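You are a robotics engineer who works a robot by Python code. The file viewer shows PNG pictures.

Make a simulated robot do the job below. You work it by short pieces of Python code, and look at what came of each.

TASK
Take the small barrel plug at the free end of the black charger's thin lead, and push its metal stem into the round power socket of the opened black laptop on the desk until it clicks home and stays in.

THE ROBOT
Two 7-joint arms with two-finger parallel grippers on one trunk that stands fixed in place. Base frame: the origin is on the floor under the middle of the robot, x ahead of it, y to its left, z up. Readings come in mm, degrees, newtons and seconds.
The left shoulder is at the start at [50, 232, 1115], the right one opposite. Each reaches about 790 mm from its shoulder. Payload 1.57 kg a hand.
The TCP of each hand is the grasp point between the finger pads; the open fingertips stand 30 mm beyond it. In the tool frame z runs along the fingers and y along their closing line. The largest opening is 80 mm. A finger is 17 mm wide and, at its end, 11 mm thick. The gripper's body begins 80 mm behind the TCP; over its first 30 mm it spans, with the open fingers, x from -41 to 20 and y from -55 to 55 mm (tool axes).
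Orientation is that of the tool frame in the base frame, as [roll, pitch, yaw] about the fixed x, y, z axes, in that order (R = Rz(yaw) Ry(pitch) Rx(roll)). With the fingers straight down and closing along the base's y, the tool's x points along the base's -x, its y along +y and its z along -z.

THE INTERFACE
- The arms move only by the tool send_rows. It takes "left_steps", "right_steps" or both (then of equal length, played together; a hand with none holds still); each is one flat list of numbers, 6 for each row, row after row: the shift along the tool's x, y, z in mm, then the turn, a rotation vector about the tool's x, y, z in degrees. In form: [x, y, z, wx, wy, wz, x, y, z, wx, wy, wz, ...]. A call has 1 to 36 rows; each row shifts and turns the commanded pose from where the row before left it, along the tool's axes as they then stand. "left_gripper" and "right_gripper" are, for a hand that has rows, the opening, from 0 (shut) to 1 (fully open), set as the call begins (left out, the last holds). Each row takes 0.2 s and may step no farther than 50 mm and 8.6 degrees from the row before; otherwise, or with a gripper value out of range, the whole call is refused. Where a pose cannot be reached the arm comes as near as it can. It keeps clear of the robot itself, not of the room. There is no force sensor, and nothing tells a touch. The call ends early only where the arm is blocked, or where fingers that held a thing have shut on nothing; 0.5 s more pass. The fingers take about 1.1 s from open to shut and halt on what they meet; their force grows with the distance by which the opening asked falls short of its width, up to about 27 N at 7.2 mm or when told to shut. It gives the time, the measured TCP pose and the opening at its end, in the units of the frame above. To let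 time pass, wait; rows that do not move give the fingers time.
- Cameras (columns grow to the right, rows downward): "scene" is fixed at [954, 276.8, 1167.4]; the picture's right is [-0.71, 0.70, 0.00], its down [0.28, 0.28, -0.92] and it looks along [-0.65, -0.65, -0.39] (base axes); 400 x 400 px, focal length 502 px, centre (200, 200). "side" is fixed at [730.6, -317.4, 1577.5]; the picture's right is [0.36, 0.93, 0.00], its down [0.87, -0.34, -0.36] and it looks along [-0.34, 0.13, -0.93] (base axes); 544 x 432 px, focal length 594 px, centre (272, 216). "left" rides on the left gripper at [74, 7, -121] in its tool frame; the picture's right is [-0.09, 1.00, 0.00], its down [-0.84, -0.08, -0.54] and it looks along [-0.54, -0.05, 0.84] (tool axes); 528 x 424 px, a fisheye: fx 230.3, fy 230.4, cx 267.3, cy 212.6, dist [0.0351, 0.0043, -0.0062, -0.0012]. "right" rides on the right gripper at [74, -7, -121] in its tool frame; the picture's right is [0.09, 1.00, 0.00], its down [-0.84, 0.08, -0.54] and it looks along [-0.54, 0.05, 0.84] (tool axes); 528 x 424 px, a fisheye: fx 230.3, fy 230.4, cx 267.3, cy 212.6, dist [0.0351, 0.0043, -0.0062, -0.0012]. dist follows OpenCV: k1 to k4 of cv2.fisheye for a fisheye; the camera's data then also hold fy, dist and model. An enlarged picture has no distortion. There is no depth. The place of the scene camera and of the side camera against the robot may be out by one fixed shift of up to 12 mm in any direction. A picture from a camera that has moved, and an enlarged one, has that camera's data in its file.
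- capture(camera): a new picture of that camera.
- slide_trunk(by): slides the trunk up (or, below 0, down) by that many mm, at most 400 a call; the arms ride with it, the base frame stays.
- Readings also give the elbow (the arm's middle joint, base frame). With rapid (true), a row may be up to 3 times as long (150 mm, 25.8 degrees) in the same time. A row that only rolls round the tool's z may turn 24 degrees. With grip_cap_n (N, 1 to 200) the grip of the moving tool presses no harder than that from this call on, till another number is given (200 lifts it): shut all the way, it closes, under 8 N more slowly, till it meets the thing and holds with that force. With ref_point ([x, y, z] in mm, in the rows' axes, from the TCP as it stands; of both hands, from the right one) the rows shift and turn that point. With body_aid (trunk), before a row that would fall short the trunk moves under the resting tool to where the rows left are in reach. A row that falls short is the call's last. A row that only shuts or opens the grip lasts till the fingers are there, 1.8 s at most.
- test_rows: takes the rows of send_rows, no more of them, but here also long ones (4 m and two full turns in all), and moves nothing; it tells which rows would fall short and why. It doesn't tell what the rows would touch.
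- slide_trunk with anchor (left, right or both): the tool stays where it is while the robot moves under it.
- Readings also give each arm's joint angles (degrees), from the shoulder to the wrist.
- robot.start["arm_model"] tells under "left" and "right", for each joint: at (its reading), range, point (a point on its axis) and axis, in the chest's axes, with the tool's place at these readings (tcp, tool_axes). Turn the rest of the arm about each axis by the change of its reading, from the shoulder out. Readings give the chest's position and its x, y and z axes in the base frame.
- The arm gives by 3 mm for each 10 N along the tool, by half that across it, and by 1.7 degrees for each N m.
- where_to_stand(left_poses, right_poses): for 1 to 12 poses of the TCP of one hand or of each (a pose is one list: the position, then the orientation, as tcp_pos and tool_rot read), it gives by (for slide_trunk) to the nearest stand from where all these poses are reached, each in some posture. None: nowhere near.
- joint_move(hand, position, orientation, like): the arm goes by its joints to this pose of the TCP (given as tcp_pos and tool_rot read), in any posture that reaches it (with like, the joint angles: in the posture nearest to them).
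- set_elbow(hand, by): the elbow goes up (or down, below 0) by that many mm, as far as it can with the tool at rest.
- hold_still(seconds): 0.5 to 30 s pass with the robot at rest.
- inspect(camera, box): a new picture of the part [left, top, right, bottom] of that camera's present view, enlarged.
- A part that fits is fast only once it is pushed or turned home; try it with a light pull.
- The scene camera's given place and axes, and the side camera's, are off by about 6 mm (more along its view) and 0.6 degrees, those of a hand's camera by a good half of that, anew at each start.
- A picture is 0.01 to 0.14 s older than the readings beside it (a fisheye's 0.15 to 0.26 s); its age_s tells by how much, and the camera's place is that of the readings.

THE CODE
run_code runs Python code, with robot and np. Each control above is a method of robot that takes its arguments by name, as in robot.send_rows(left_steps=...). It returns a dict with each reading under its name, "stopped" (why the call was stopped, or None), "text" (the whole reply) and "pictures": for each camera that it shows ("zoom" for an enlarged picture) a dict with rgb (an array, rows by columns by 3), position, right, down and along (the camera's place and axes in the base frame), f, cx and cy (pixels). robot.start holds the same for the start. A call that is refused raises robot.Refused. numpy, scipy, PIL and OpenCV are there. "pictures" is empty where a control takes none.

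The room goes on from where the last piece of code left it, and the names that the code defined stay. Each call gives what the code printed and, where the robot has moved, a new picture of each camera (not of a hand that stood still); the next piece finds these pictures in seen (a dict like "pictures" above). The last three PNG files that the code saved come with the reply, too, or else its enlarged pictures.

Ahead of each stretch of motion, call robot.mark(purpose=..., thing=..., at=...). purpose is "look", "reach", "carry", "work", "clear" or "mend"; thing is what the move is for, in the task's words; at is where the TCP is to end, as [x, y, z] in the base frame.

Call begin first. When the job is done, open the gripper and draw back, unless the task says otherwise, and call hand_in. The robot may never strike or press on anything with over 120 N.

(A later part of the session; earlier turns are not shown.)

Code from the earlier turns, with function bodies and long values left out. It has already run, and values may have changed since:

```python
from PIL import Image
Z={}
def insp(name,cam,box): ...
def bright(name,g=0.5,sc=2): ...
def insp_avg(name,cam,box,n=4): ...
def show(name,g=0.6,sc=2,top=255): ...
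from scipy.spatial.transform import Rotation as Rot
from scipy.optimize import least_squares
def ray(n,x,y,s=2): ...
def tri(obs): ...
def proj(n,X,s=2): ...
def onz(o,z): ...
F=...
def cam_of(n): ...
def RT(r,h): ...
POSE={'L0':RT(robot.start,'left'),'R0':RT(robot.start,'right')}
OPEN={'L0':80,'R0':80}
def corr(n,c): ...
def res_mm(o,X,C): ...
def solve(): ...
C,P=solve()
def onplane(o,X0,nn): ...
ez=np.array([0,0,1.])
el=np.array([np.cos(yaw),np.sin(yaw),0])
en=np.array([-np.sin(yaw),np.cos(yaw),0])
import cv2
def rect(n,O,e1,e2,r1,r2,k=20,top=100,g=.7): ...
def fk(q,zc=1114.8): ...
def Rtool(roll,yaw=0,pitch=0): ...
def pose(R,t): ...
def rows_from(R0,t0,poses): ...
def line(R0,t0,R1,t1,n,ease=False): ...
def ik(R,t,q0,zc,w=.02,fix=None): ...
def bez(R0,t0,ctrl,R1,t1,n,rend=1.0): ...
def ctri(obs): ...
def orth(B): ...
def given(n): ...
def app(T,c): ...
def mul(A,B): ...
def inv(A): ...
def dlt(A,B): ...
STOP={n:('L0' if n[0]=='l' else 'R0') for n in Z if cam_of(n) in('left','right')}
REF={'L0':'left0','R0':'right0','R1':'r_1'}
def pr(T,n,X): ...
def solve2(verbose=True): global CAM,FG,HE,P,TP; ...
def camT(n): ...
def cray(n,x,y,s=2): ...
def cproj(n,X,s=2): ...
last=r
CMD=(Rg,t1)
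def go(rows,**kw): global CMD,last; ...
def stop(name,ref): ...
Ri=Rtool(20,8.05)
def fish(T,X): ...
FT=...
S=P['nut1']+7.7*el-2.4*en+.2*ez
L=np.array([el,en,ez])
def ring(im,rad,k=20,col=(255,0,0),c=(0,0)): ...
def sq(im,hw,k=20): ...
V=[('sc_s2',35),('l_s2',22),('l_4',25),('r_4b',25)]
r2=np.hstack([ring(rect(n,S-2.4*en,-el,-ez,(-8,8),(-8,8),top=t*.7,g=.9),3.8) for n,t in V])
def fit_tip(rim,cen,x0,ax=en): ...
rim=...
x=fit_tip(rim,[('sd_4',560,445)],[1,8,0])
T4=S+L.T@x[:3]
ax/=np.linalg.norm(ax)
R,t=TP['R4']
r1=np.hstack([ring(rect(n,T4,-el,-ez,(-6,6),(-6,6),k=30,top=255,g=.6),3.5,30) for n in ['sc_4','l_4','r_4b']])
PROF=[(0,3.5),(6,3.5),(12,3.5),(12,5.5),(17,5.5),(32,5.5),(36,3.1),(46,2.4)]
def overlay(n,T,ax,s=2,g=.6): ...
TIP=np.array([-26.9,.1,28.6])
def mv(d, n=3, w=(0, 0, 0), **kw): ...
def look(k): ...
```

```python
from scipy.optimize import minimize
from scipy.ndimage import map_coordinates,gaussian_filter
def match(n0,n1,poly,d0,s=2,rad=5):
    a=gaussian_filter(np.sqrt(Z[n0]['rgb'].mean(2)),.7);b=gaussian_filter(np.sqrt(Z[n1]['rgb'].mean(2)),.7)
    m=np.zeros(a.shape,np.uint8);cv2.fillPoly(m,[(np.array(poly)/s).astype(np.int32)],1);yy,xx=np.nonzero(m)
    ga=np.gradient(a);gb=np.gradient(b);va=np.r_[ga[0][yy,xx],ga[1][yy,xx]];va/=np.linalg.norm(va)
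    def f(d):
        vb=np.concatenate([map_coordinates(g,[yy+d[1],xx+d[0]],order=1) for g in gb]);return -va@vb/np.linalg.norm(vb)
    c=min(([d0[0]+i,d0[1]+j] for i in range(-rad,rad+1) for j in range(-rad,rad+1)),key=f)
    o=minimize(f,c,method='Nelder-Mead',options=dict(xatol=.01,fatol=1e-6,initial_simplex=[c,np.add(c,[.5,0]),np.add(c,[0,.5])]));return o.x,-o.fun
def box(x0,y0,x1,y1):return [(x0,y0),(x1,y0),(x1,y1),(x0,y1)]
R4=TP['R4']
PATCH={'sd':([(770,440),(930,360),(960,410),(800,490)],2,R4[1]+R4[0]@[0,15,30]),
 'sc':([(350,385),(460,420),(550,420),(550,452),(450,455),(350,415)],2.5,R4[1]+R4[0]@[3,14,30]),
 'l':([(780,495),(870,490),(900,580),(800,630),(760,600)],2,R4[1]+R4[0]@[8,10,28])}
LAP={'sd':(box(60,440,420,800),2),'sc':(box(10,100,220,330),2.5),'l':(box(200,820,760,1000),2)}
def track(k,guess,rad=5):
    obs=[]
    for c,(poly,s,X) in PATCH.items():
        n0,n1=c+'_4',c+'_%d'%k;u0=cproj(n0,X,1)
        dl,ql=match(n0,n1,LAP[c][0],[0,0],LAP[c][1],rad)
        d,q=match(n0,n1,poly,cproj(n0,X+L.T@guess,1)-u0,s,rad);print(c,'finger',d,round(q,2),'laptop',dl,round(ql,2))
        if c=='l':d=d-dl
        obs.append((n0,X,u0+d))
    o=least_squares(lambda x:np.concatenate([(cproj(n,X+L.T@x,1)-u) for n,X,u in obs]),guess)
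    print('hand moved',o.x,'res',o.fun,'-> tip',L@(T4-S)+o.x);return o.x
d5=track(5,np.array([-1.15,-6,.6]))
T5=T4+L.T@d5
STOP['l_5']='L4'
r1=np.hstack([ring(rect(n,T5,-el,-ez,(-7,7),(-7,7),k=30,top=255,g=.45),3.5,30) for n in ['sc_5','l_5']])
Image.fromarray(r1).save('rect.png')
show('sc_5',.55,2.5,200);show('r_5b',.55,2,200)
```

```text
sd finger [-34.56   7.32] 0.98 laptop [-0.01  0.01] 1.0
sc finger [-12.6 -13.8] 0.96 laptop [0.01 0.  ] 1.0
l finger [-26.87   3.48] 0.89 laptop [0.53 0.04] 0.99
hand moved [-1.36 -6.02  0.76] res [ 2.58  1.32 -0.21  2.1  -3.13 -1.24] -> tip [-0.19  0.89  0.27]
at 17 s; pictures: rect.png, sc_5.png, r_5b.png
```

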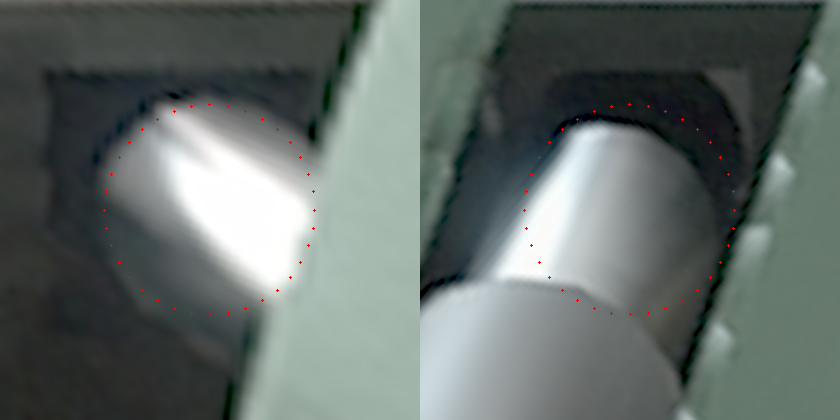

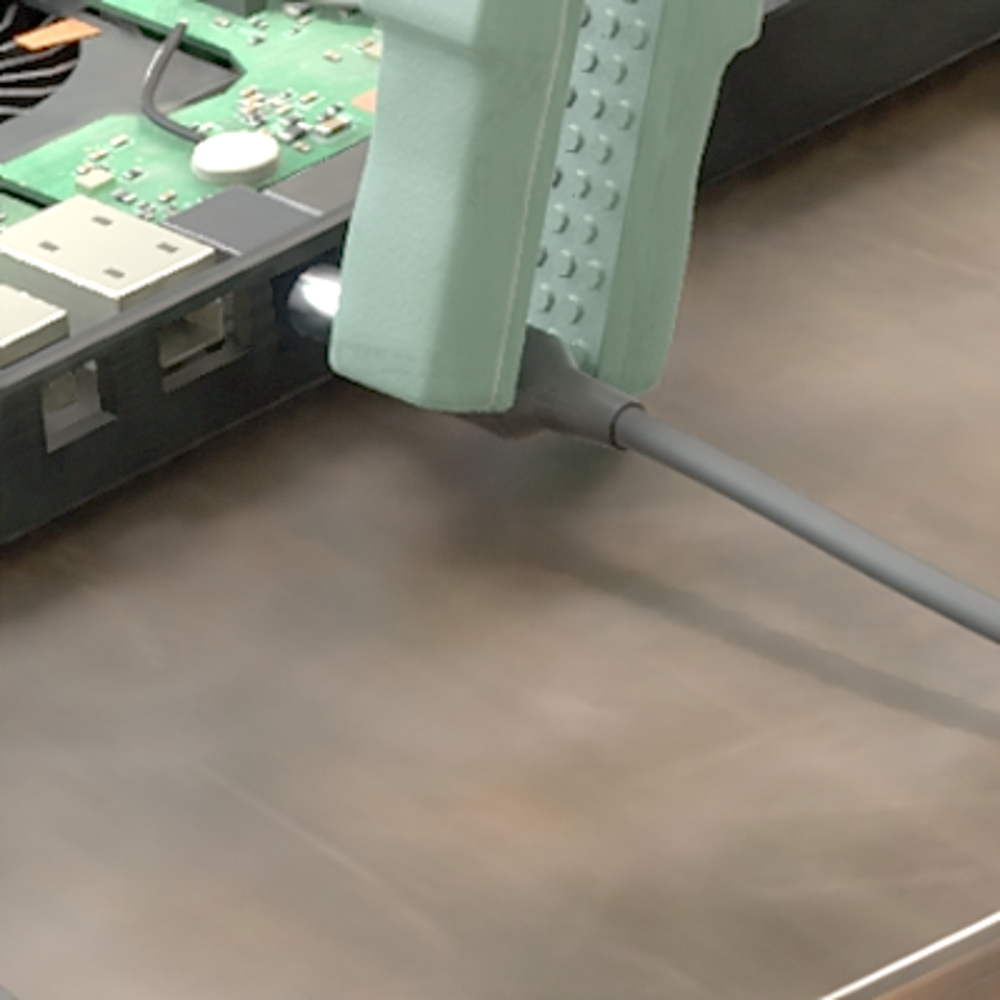

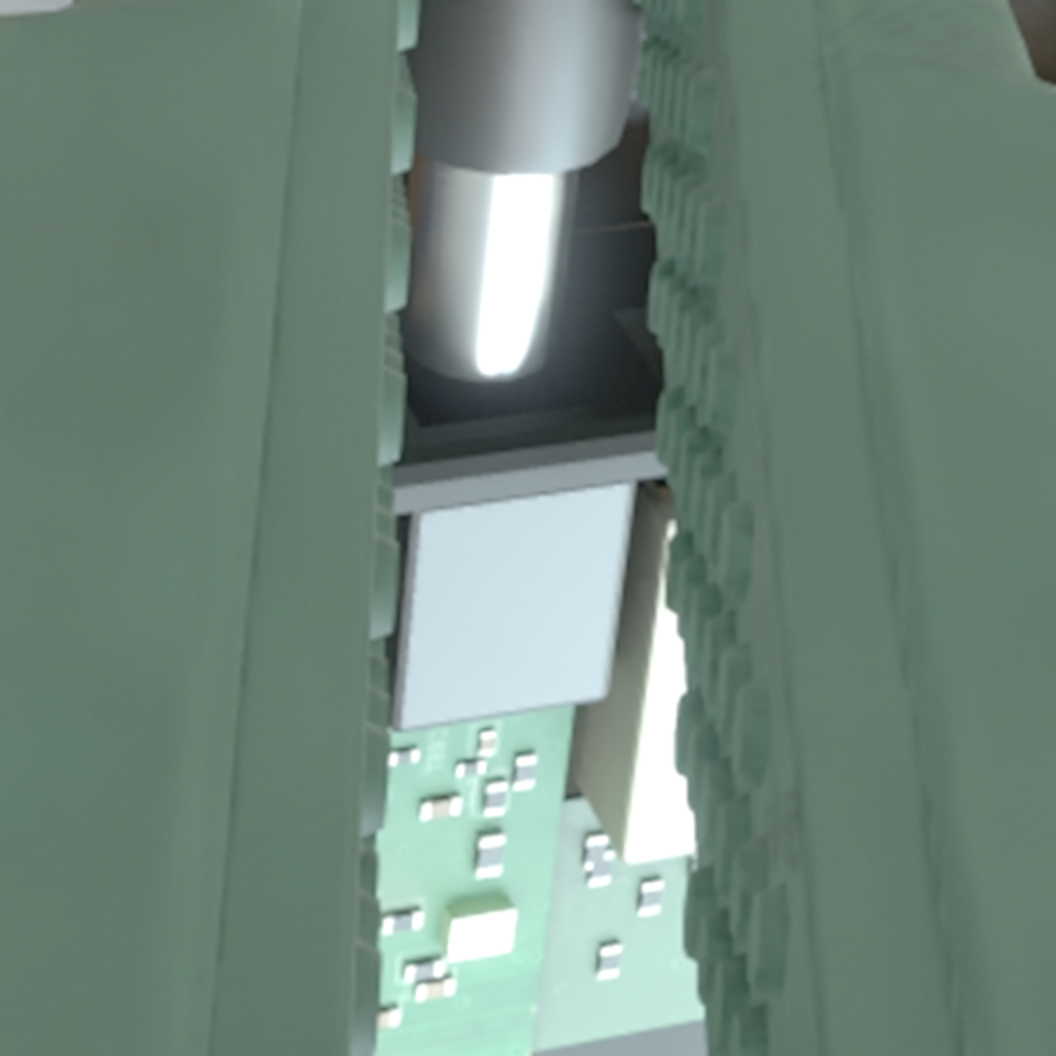

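```python
last=robot.hold_still(seconds=1.0);print(last['clock'],last['right_tcp_pos'])
look(6)
d6=track(6,np.array([-1.15,-6,.6]))
T6=T4+L.T@d6
STOP['l_6']='L4'
r1=np.hstack([ring(rect(n,T6,-el,-ez,(-7,7),(-7,7),k=30,top=255,g=.45),3.5,30) for n in ['sc_6','l_6']])
Image.fromarray(r1).save('rect.png');show('r_6',.7,1,200)
```

```text
17.8 [538.4, -370.0, 787.8]
sc_6 (400, 400, 3) 3347.3 866.7 -146.7 std 0.6321088252781
sd_6 (432, 544, 3) 4272.9 1006.4 -604.8 std 0.6328716544435685
r_6 (528, 528, 3) 1690.3 266.1 450.2 std 1.932756854978172
r_6b (528, 528, 3) 1969.7 257.9 129.7 std 1.0231018924111959
l_6 (528, 528, 3) 1325.7 1961.0 132.2 std 2.602206637041428
sd finger [-33.47   6.98] 0.99 laptop [-0.01  0.01] 1.0
sc finger [-11.81 -12.88] 0.96 laptop [0.01 0.01] 1.0
l finger [-32.79   1.41] 0.85 laptop [0.12 0.06] 0.99
hand moved [-1.75 -6.11  0.89] res [ 0.06 -0.03 -0.1   0.01 -0.03 -0.05] -> tip [-0.58  0.8   0.4 ]
at 18 s; pictures: scene, side, rect.png, r_6.png
```

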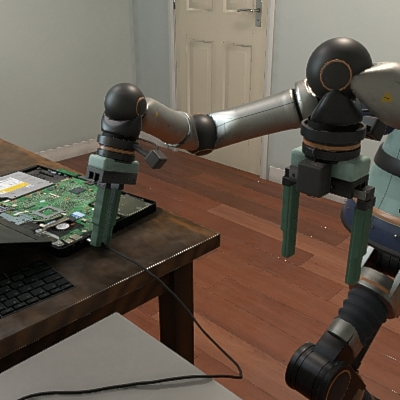

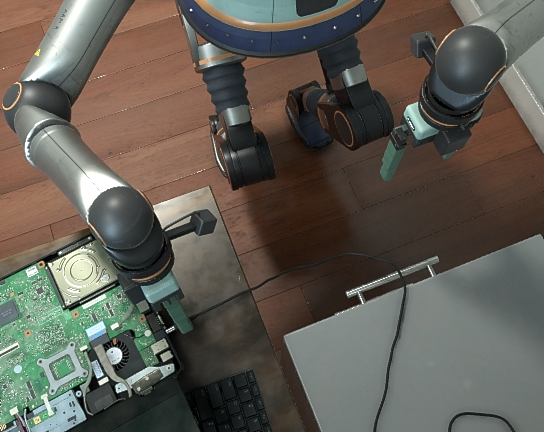

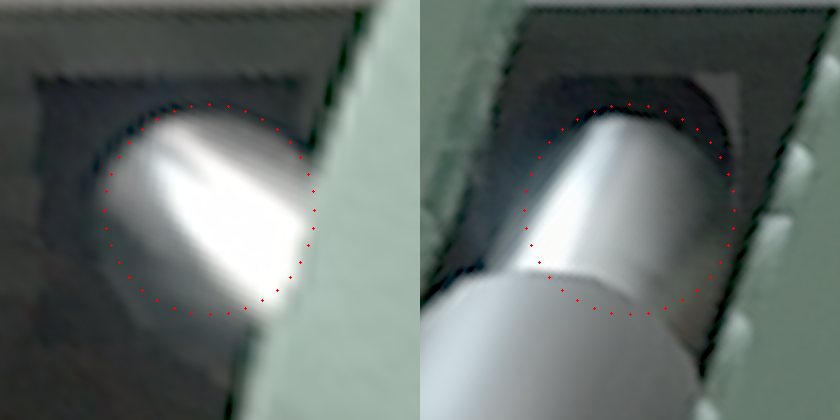

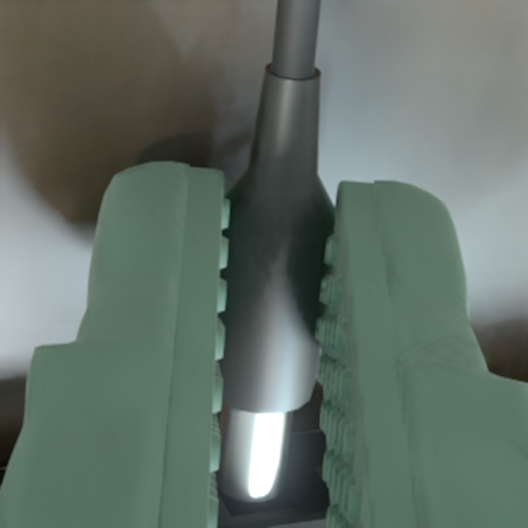

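```python
def mv(d,n=3,w=(0,0,0),rest=2,**kw):
    R,t=CMD;tip=t+R@TIP;R1=Rot.from_rotvec(L.T@np.radians(w)).as_matrix()@R
    t1=tip+L.T@np.array(d,float)-R1@TIP
    return go(np.array(rows_from(R,t,line(R,t,R1,t1,n))+[0]*6*rest).reshape(-1,6),**kw)
mv([.45,-2.2,-.1],3,rest=2)
look(7)
d7=track(7,d6+[.45,-2.2,-.1])
show('l_7',.55,2,200)
```

```text
stopped None tcp [539.9, -371.6, 789.8] [159.9, -0.3, 98.0] open 9.6 cmd [ 538.5  -371.55  789.52  160.     -0.4    98.05] q [56.2, 51.8, -33.5, 87.9, -117.5, 96.4, -78.7] chest [-0.3, 0.7, 960.6]
sc_7 (400, 400, 3) 3347.3 866.7 -146.7 std 0.6329850162930326
sd_7 (432, 544, 3) 4272.9 1006.4 -604.8 std 0.6327751959868045
r_7 (528, 528, 3) 1690.3 266.1 450.2 std 2.4446260852665938
r_7b (528, 528, 3) 1969.7 257.9 129.7 std 2.5851601329049383
l_7 (528, 528, 3) 1325.7 1961.0 132.2 std 1.599295884550047
sd finger [-42.47  15.24] 0.98 laptop [-0.01  0.02] 0.99
sc finger [-19.98 -15.79] 0.96 laptop [0.01 0.  ] 1.0
l finger [-33.69   3.91] 0.79 laptop [ 0.33 -0.32] 0.98
hand moved [-1.04 -8.16  0.59] res [ 1.29  0.52  0.41  2.75 -2.41  0.2 ] -> tip [ 0.12 -1.24  0.1 ]
at 19 s; pictures: scene, side, l_7.png
```

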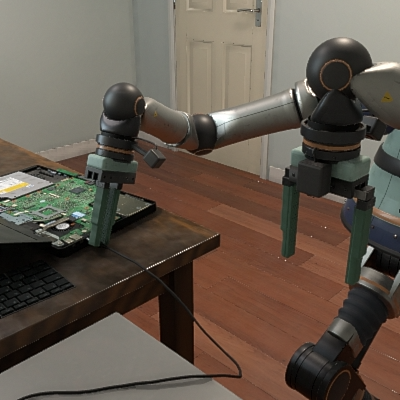

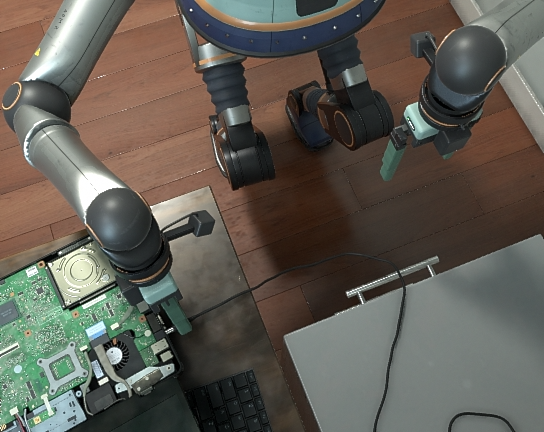

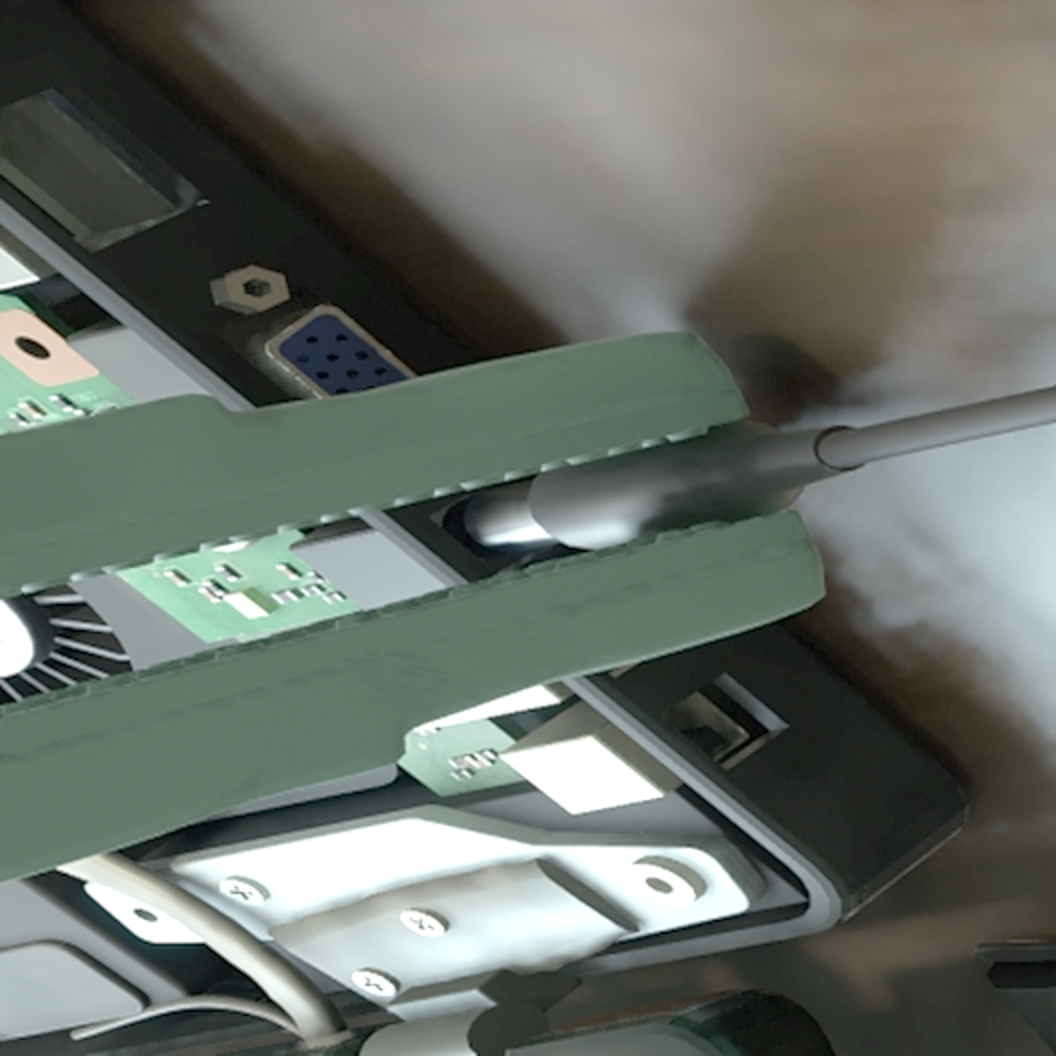

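```python
def track(k,guess,rad=6):
    obs=[]
    for c,(poly,s,X) in PATCH.items():
        n0,n1=c+'_4',c+'_%d'%k;u0=cproj(n0,X,1)
        dl,ql=match(n0,n1,LAP[c][0],[0,0],LAP[c][1],rad)
        d,q=match(n0,n1,poly,cproj(n0,X+L.T@guess,1)-u0,s,rad);print(c,'finger',d,round(q,2),'laptop',dl,round(ql,2))
        if c=='l':d=d-dl
        obs.append((n0,X,u0+d))
    for ob in (obs,obs[:2]):
        o=least_squares(lambda x:np.concatenate([(cproj(n,X+L.T@x,1)-u) for n,X,u in ob]),guess)
        print('hand moved',o.x,'res',o.fun,'-> tip',L@(T4-S)+o.x-[0,0,.28])
    return o.x
d7=track(7,d7)
```

```text
sd finger [-42.46  15.24] 0.98 laptop [-0.01  0.02] 0.99
sc finger [-19.97 -15.79] 0.96 laptop [0.01 0.  ] 1.0
l finger [-33.69   3.91] 0.79 laptop [ 0.33 -0.32] 0.98
hand moved [-1.04 -8.16  0.59] res [ 1.29  0.52  0.41  2.75 -2.41  0.2 ] -> tip [ 0.12 -1.24 -0.18]
hand moved [-1.1  -8.3   1.29] res [ 0.   -0.03 -0.04  0.01] -> tip [ 0.06 -1.38  0.52]
at 19 s; pictures: none, as the robot has not moved
```

```python
mv([0,-3.8,0],6,rest=0)
look(8)
d8=track(8,d7+[0,-3.3,-.4],10)
show('sd_8',.6,2,220);show('l_8',.55,1.5,200);show('r_8',.7,1,200)
```

```text
stopped None tcp [539.6, -374.3, 789.2] [159.9, -0.3, 98.1] open 9.6 cmd [ 539.03 -375.31  789.52  160.     -0.4    98.05] q [56.2, 52.0, -33.4, 87.6, -117.4, 96.1, -79.1] chest [-0.4, 1.0, 960.6]
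sc_8 (400, 400, 3) 3347.3 866.7 -146.7 std 0.6324154799647336
sd_8 (432, 544, 3) 4272.9 1006.4 -604.8 std 0.6321329870238419
r_8 (528, 528, 3) 1690.3 266.1 450.2 std 1.7510276687920825
r_8b (528, 528, 3) 1969.7 257.9 129.7 std 2.139697984166014
l_8 (528, 528, 3) 1325.7 1961.0 132.2 std 3.4935011846523047
sd finger [-50.94  19.66] 0.98 laptop [-0.03  0.01] 0.99
sc finger [-24.62 -17.76] 0.96 laptop [0.02 0.01] 1.0
l finger [-49.71   8.74] 0.74 laptop [ 1.04 -0.29] 0.98
hand moved [ -1.17 -10.15   1.73] res [-0.7  -0.36 -0.43 -1.78  1.46 -0.25] -> tip [-0.   -3.23  0.96]
hand moved [ -1.16 -10.07   1.25] res [ 0.01 -0.07 -0.08  0.02] -> tip [ 0.01 -3.16  0.48]
at 20 s; pictures: scene, side, sd_8.png, l_8.png, r_8.png
```

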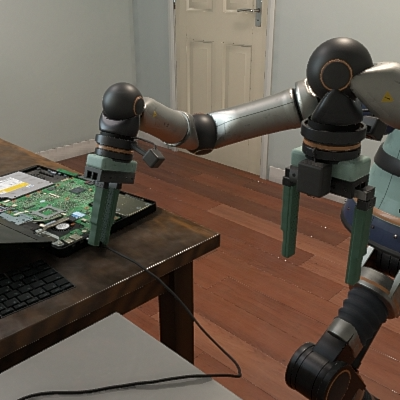

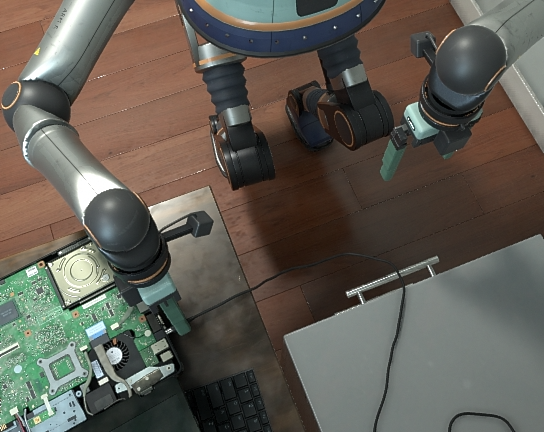

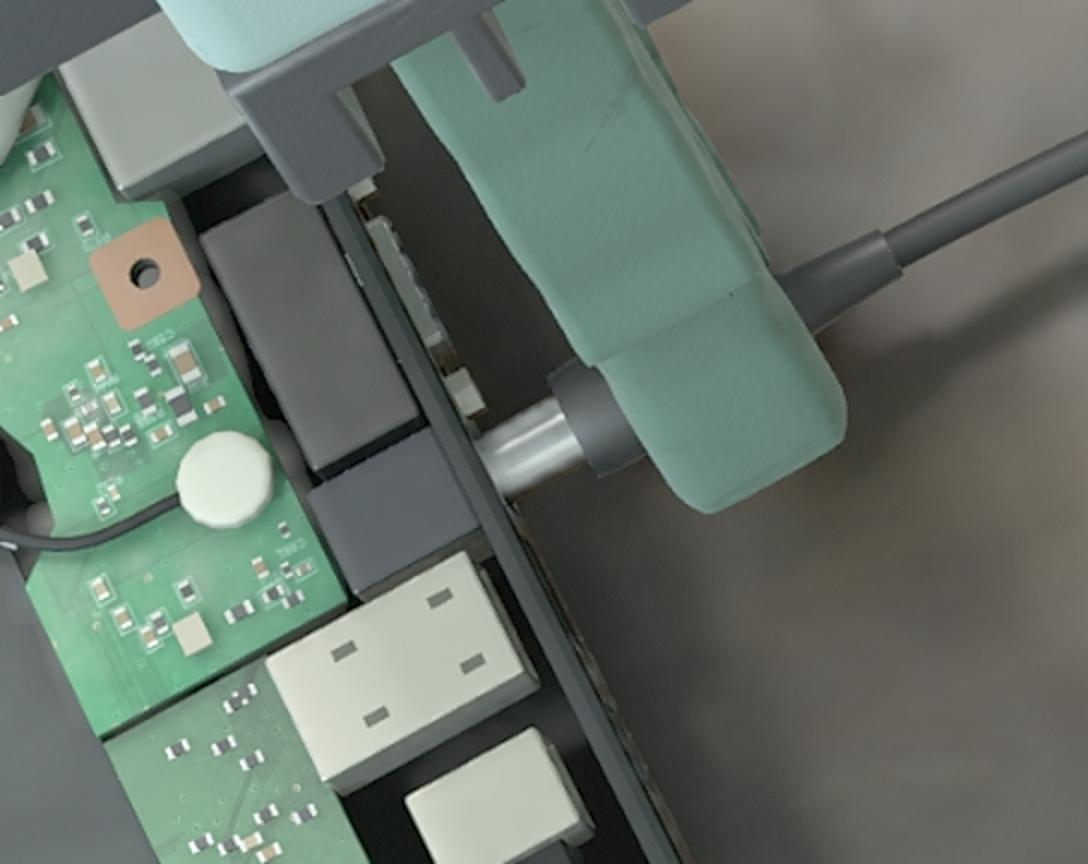

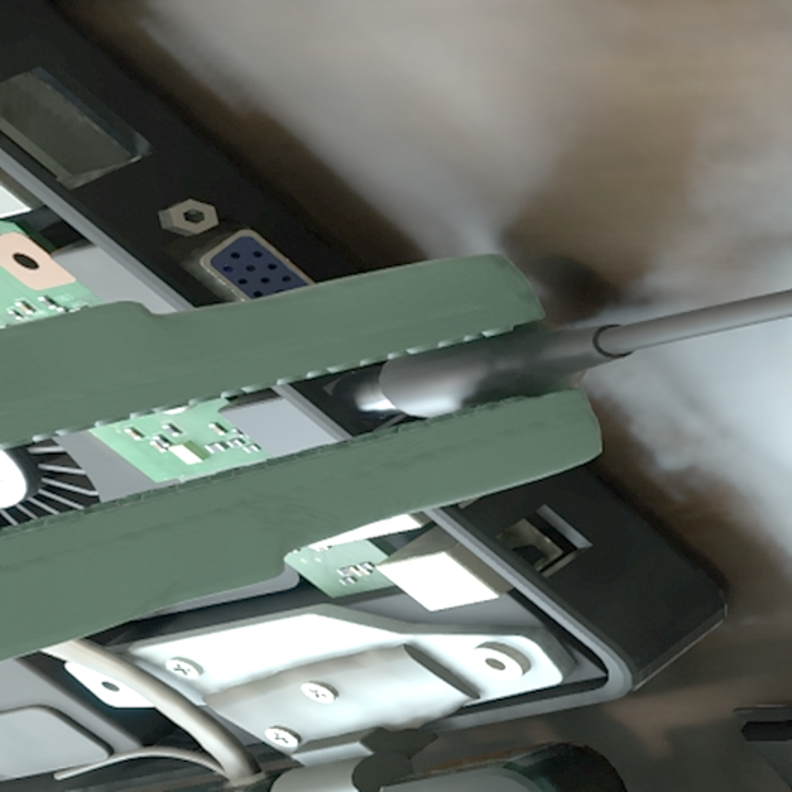

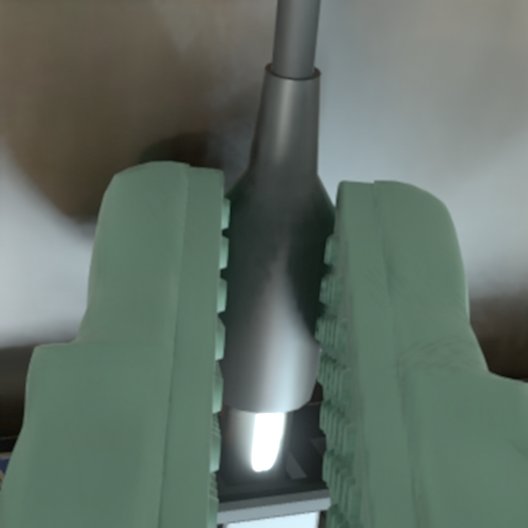

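```python
last=robot.hold_still(seconds=.5);print(last['clock'],last['right_tcp_pos'],last['right_tool_rot'])
look(9)
d9=track(9,d8,10)
STOP['l_9']='L4'
r1=np.hstack([sq(rect(n,S,-el,-ez,(-8,8),(-8,8),k=30,top=120,g=.55),4.45,30) for n in ['sc_9','l_9']])
r2=np.hstack([ring(rect(n,S-2.4*en,-el,-ez,(-8,8),(-8,8),k=30,top=60,g=.6),3.75,30) for n in ['sc_9','l_9']])
Image.fromarray(np.vstack([r1,r2])).save('rect.png');show('r_9b',.55,2,200)
```

```text
20.9 [539.6, -374.4, 789.2] [159.9, -0.3, 98.1]
sc_9 (400, 400, 3) 3347.3 866.7 -146.7 std 0.6333460167011963
sd_9 (432, 544, 3) 4272.9 1006.4 -604.8 std 0.6325275055266965
r_9 (528, 528, 3) 1690.3 266.1 450.2 std 1.1731176890263229
r_9b (528, 528, 3) 1969.7 257.9 129.7 std 3.8576814542618134
l_9 (528, 528, 3) 1325.7 1961.0 132.2 std 4.8486710938373445
sd finger [-51.78  20.13] 0.98 laptop [-0.05  0.02] 0.99
sc finger [-25.28 -18.21] 0.95 laptop [0.02 0.  ] 0.99
l finger [-53.28   9.43] 0.73 laptop [ 0.73 -0.37] 0.98
hand moved [ -1.21 -10.39   2.02] res [-1.32 -0.61 -0.44 -2.68  2.39 -0.14] -> tip [-0.04 -3.48  1.25]
hand moved [ -1.13 -10.25   1.34] res [ 0.   -0.02 -0.03  0.01] -> tip [ 0.03 -3.34  0.57]
at 21 s; pictures: scene, side, rect.png, r_9b.png
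```

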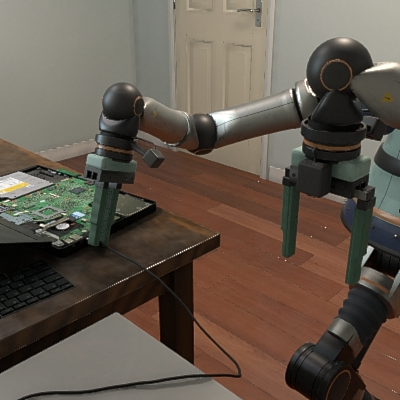

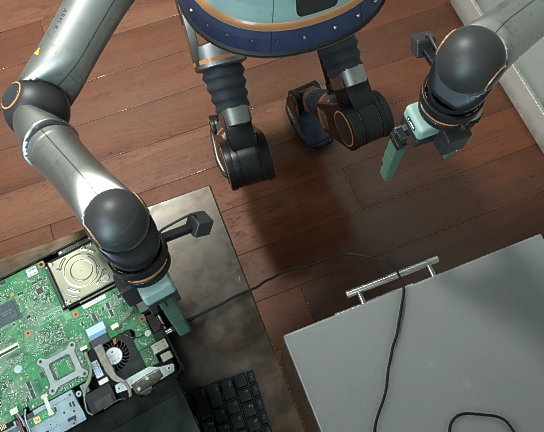

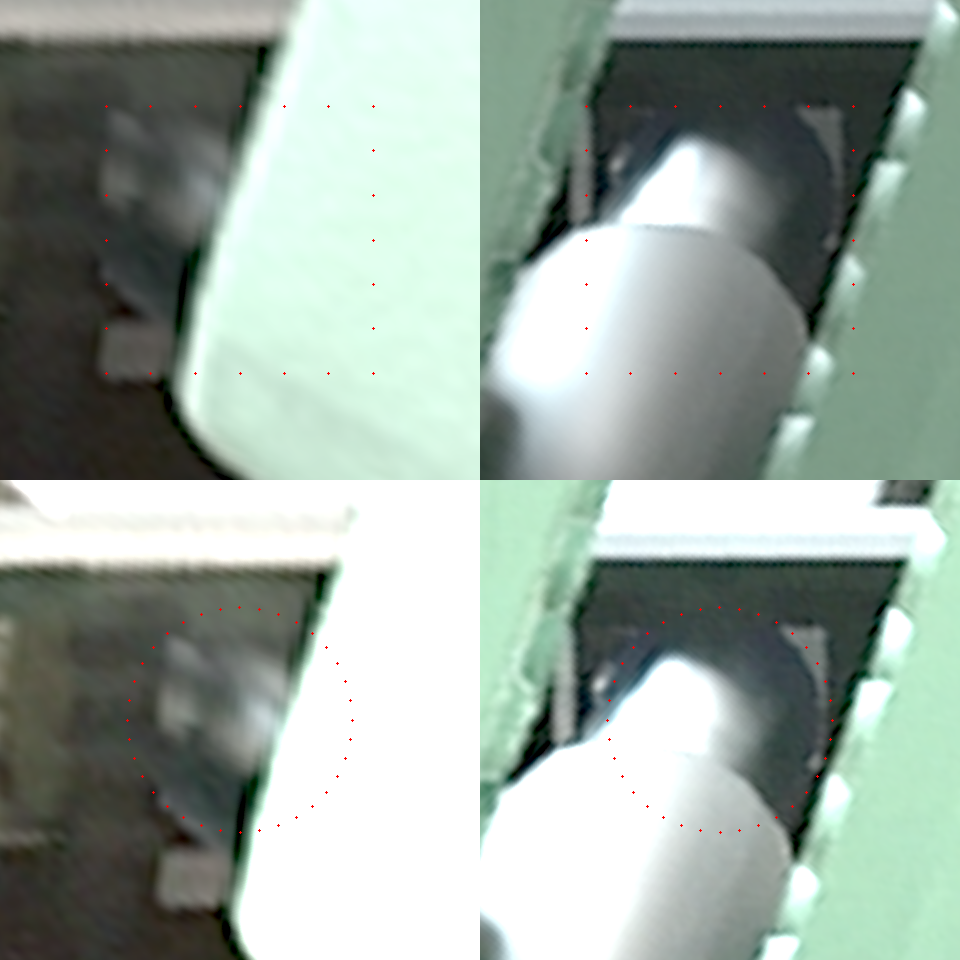

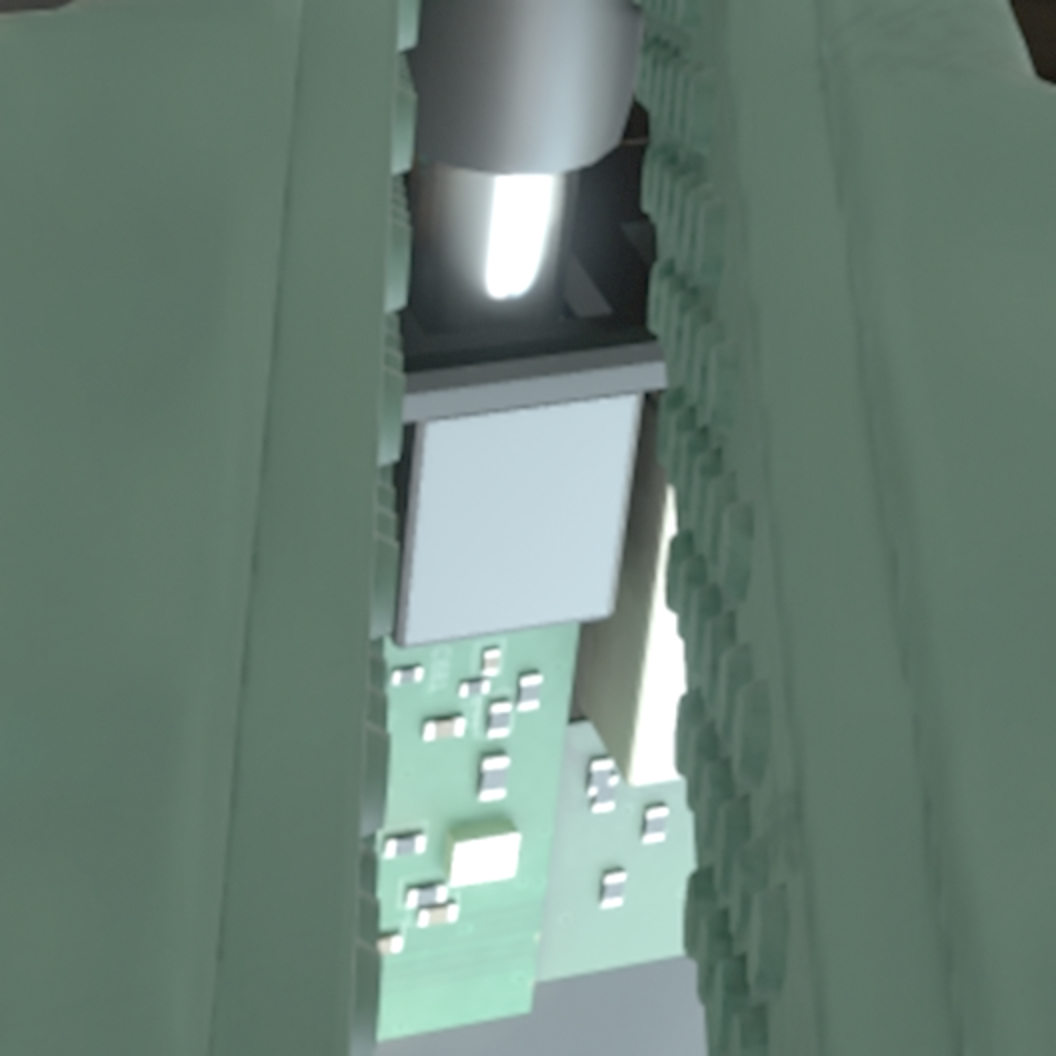

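```python
R4=TP['R4']
def tool_pt(o,pl,nn): return R4[0].T@(onplane(o,R4[1]+R4[0]@np.array(pl,float),R4[0]@np.array(nn,float))-R4[1])
HP=[('sd',[(770,440),(930,360),(960,410),(800,490)],2,np.array([0,15,30.])),
    ('sd',[(400,60),(480,40),(500,110),(440,150)],2,tool_pt(('sd_4',450,100),[0,0,-80],[0,0,1])),
    ('sd',box(960,180,1020,250),2,np.array([19,0,29.])),
    ('sc',[(350,385),(460,420),(550,420),(550,452),(450,455),(350,415)],2.5,np.array([3,14,30.])),
    ('sc',[(610,40),(685,40),(640,330),(575,330)],2.5,tool_pt(('sc_4',625,185,2.5),[0,-5,0],[0,1,0])),
    ('sc',box(630,425,690,495),2.5,np.array([19,0,29.])),
    ('l',[(640,440),(800,400),(805,420),(645,465)],2,tool_pt(('l_4',720,435),[6,0,0],[1,0,0])),
    ('l',box(585,470,625,530),2,np.array([-15,0,23.]))]
Xb=onplane(('r_4b',480,930),[0,0,766.3],ez)
def track6(k,guess,rad=8):
    obs=[];DL={c:match(c+'_4',c+'_%d'%k,LAP[c][0],[0,0],LAP[c][1],rad)[0] for c in LAP};print('laptop px',DL)
    for c,poly,s,Xt in HP:
        n0,n1=c+'_4',c+'_%d'%k;X=R4[1]+R4[0]@Xt;u0=cproj(n0,X,1)
        d,q=match(n0,n1,poly,cproj(n0,X+L.T@guess,1)-u0,s,rad+(6 if Xt[2]<-50 else 0))
        if c=='l':d=d-DL['l']
        obs.append((n0,Xt,u0+d,q))
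    def T(x):
        Rn=Rot.from_rotvec(L.T@np.radians(x[3:])).as_matrix()@R4[0];return Rn,T4+L.T@x[:3]-Rn@(R4[0].T@(T4-R4[1]))
    u0=cproj('r_4b',Xb,1);g=np.r_[guess,.4,0,0]
    d,qb=match('r_4b','r_%db'%k,box(400,830,530,1050),pr(mul(T(g),HE['right']),'r_4b',Xb)-u0,2,14)
    def f(x):
        Rn,tn=T(x);return np.concatenate([cproj(n,tn+Rn@Xt,1)-u for n,Xt,u,q in obs]+[.5*(pr(mul(T(x),HE['right']),'r_4b',Xb)-u0-d),.3*(x[3:]-[.4,0,0])])
    o=least_squares(f,g,loss='soft_l1',f_scale=.3)
    print('q',[round(a[3],2) for a in obs],round(qb,2),'res',o.fun[:-3]);print(k,'tip',L@(T4-S)+o.x[:3],'turn',o.x[3:]);return o.x[:3]
for k,g in [(6,d6),(7,d7),(8,d8),(9,d9)]: track6(k,g)
```

```text
laptop px {'sd': array([-0.01,  0.01]), 'sc': array([0.01, 0.01]), 'l': array([0.12, 0.06])}
q [np.float64(0.99), np.float64(0.95), np.float64(0.96), np.float64(0.96), np.float64(0.96), np.float64(0.93), np.float64(0.97), np.float64(0.96)] 0.89 res [ 0.07 -0.09  0.08 -0.02 -0.1   0.18 -0.14 -0.31  0.02 -0.03 -0.15 -0.   -0.17 -0.12  0.07  0.01  0.04  0.49]
6 tip [-0.52  0.83  0.19] turn [ 0.36 -0.47  0.04]
laptop px {'sd': array([-0.01,  0.02]), 'sc': array([0.01, 0.  ]), 'l': array([ 0.33, -0.32])}
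q [np.float64(0.98), np.float64(0.95), np.float64(0.97), np.float64(0.96), np.float64(0.96), np.float64(0.94), np.float64(0.97), np.float64(0.94)] 0.84 res [ 1.39  0.29 -0.18  0.07  0.4   0.35  0.6   2.53  0.31  2.82  0.66  2.74 -3.24 -0.13 -2.2   0.27 -0.01 -1.18]
7 tip [ 0.36 -1.28 -0.32] turn [ 0.57 -0.75  0.44]
laptop px {'sd': array([-0.03,  0.01]), 'sc': array([0.02, 0.01]), 'l': array([ 1.04, -0.29])}
q [np.float64(0.98), np.float64(0.94), np.float64(0.97), np.float64(0.96), np.float64(0.96), np.float64(0.94), np.float64(0.97), np.float64(0.82)] 0.77 res [ 0.77 -0.08 -0.01 -0.    0.06  0.1   0.02 -0.01 -0.12  0.27 -0.22  0.21 -0.89 -0.28 -0.15  0.21  0.09  0.1 ]
8 tip [ 0.3  -3.08  0.37] turn [ 0.58 -0.7   0.35]
laptop px {'sd': array([-0.05,  0.02]), 'sc': array([0.02, 0.  ]), 'l': array([ 0.73, -0.37])}
q [np.float64(0.98), np.float64(0.94), np.float64(0.97), np.float64(0.95), np.float64(0.95), np.float64(0.94), np.float64(0.96), np.float64(0.78)] 0.75 res [ 0.1  -0.05  0.12 -0.05 -0.32  0.16 -0.07 -0.37 -0.09 -0.17 -0.18 -0.18 -0.12 -0.25  0.35  0.18  0.21  0.73]
9 tip [ 0.22 -3.34  0.53] turn [ 0.54 -0.66  0.25]
at 21 s; pictures: none, as the robot has not moved
```

```python
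mv([-.2,0,-.7],3,rest=1)
look(10)
d10=track6(10,d9+[-.1,-.8,-.5],10)
show('l_10',.55,1.5,200)
```

```text
stopped None tcp [539.6, -374.5, 789.2] [159.9, -0.3, 98.1] open 9.6 cmd [ 538.83 -375.34  788.82  160.     -0.4    98.05] q [56.2, 52.0, -33.4, 87.6, -117.4, 96.1, -79.2] chest [-0.4, 0.9, 960.6]
sc_10 (400, 400, 3) 3347.3 866.7 -146.7 std 0.633546113931987
sd_10 (432, 544, 3) 4272.9 1006.4 -604.8 std 0.6342419381383584
r_10 (528, 528, 3) 1690.3 266.1 450.2 std 2.975528087813268
r_10b (528, 528, 3) 1969.7 257.9 129.7 std 2.5255735798826966
l_10 (528, 528, 3) 1325.7 1961.0 132.2 std 2.5117039614622487
laptop px {'sd': array([-0.07,  0.02]), 'sc': array([ 0.01, -0.  ]), 'l': array([ 1.  , -0.45])}
q [np.float64(0.98), np.float64(0.93), np.float64(0.97), np.float64(0.95), np.float64(0.95), np.float64(0.94), np.float64(0.96), np.float64(0.77)] 0.75 res [ 0.17 -0.05  0.13 -0.05 -0.4   0.18 -0.05 -0.37 -0.12 -0.13 -0.23 -0.24 -0.13 -0.25  0.32  0.14  0.23  0.7 ]
10 tip [ 0.21 -3.38  0.54] turn [ 0.54 -0.63  0.24]
at 22 s; pictures: scene, side, l_10.png
```

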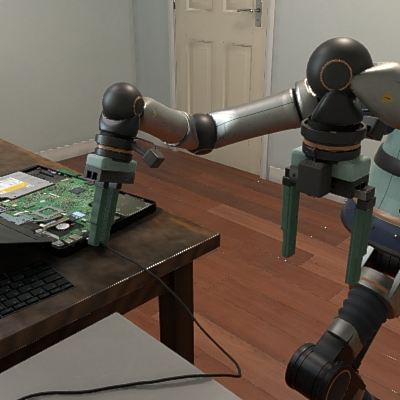

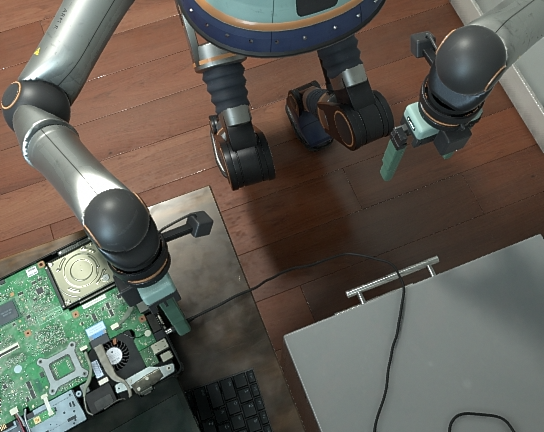

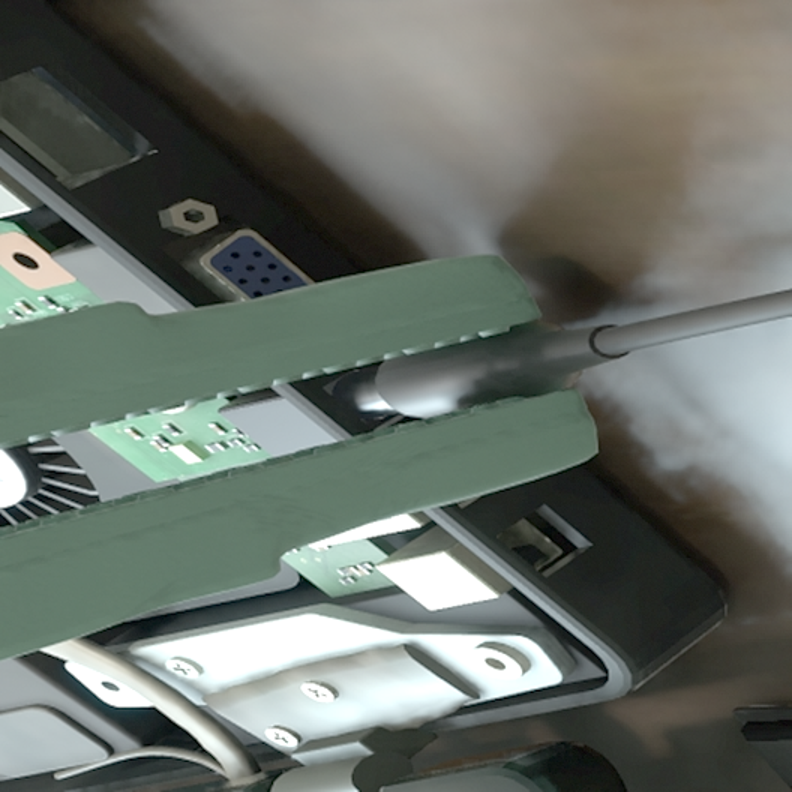

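```python
mv([0,-2,-.2],3,rest=1)
look(11)
d11=track6(11,d10+[0,-1.2,-.2],10)
show('sd_11',.6,1.5,220);show('r_11',.7,1,200)
```

```text
stopped None tcp [538.7, -376.2, 789.6] [159.9, -0.3, 98.1] open 9.6 cmd [ 539.11 -377.32  788.62  160.     -0.4    98.05] q [56.3, 52.1, -33.4, 87.2, -117.3, 96.0, -79.6] chest [-0.4, 0.9, 960.6]
sc_11 (400, 400, 3) 3347.3 866.7 -146.7 std 0.6339794926220933
sd_11 (432, 544, 3) 4272.9 1006.4 -604.8 std 0.6329166466335744
r_11 (528, 528, 3) 1690.3 266.1 450.2 std 2.5034410801751337
r_11b (528, 528, 3) 1969.7 257.9 129.7 std 2.448645932188618
l_11 (528, 528, 3) 1325.7 1961.0 132.2 std 1.8933603771765006
laptop px {'sd': array([-0.1 ,  0.03]), 'sc': array([ 0.01, -0.01]), 'l': array([ 1.57, -0.47])}
q [np.float64(0.97), np.float64(0.93), np.float64(0.97), np.float64(0.93), np.float64(0.93), np.float64(0.95), np.float64(0.96), np.float64(0.56)] 0.71 res [ 1.32 -0.02 -0.12  0.05  0.52  0.29  0.1   0.35  0.06  0.66  0.09  0.56 -1.41 -0.29 -0.55  0.21 -0.01 -0.28]
11 tip [ 0.39 -5.7   0.31] turn [ 0.62 -0.71  0.38]
at 23 s; pictures: scene, side, sd_11.png, r_11.png
```

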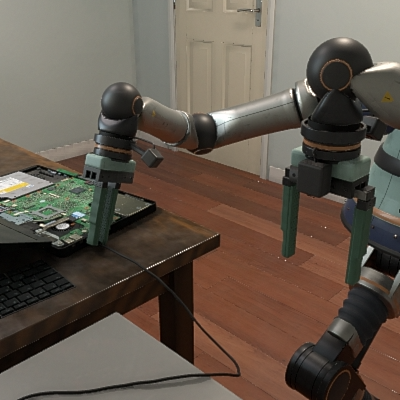

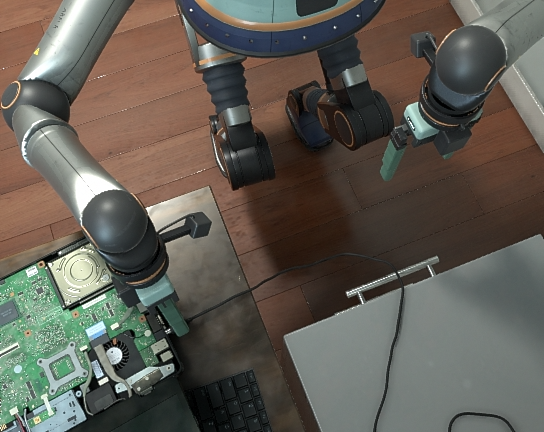

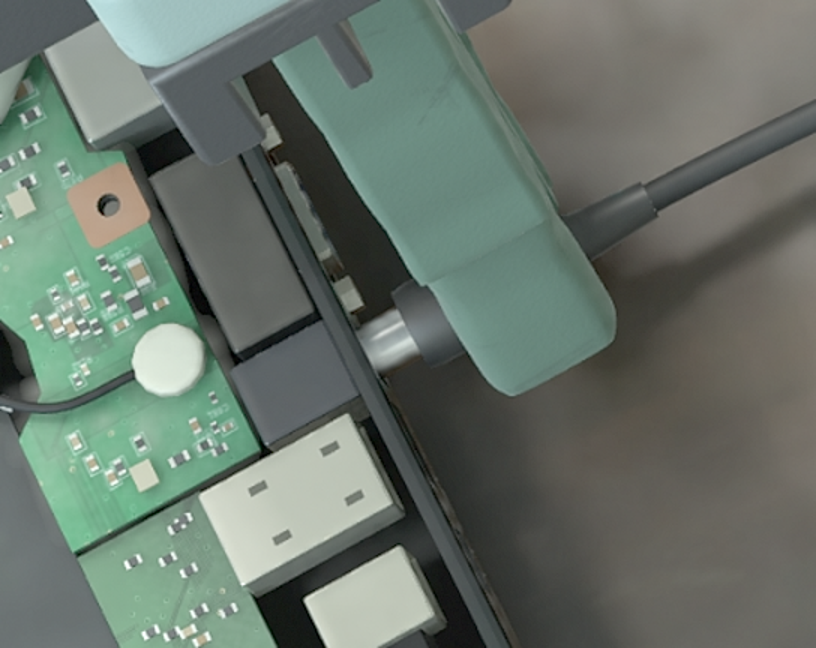

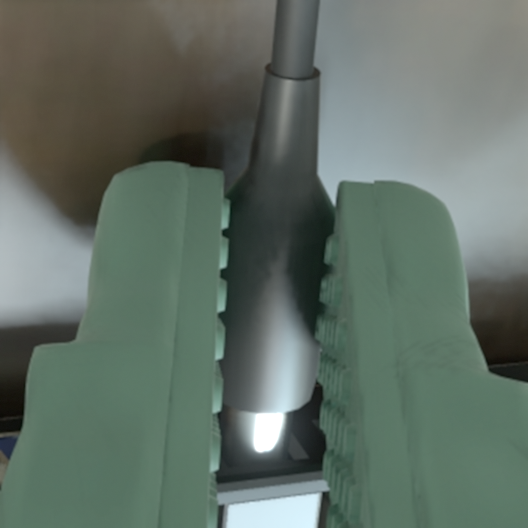

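```python
mv([0,-7.6,0],6,rest=1)
look(12)
d12=track6(12,d11+[0,-5.8,0],12)
show('sd_12',.6,2,220);show('r_12',.7,1,200);show('l_12',.55,1.5,200)
```

```text
stopped None tcp [540.0, -382.3, 787.3] [160.0, -0.6, 98.3] open 9.6 cmd [ 540.17 -384.85  788.62  160.     -0.4    98.05] q [56.4, 52.4, -33.2, 86.0, -116.7, 95.8, -80.8] chest [-0.7, 1.2, 960.6]
sc_12 (400, 400, 3) 3347.3 866.7 -146.7 std 0.6323922143901024
sd_12 (432, 544, 3) 4272.9 1006.4 -604.8 std 0.6332480592239383
r_12 (528, 528, 3) 1690.3 266.1 450.2 std 2.3202965139512544
r_12b (528, 528, 3) 1969.7 257.9 129.7 std 1.8890998995016455
l_12 (528, 528, 3) 1325.7 1961.0 132.2 std 3.1521188439597543
laptop px {'sd': array([-0.17,  0.11]), 'sc': array([-0.07, -0.03]), 'l': array([ 2.59, -1.41])}
q [np.float64(0.94), np.float64(0.89), np.float64(0.97), np.float64(0.91), np.float64(0.86), np.float64(0.89), np.float64(0.95), np.float64(0.49)] 0.21 res [ 0.35 -0.16  0.1  -0.06 -0.36  0.19  0.04 -0.12 -0.15  0.06 -0.27 -0.14 -6.22  0.72 13.56 -3.29  0.14  0.1 ]
12 tip [  0.35 -10.86   0.4 ] turn [ 0.97 -0.58  0.5 ]
at 24 s; pictures: scene, right, side, sd_12.png, r_12.png, l_12.png
```

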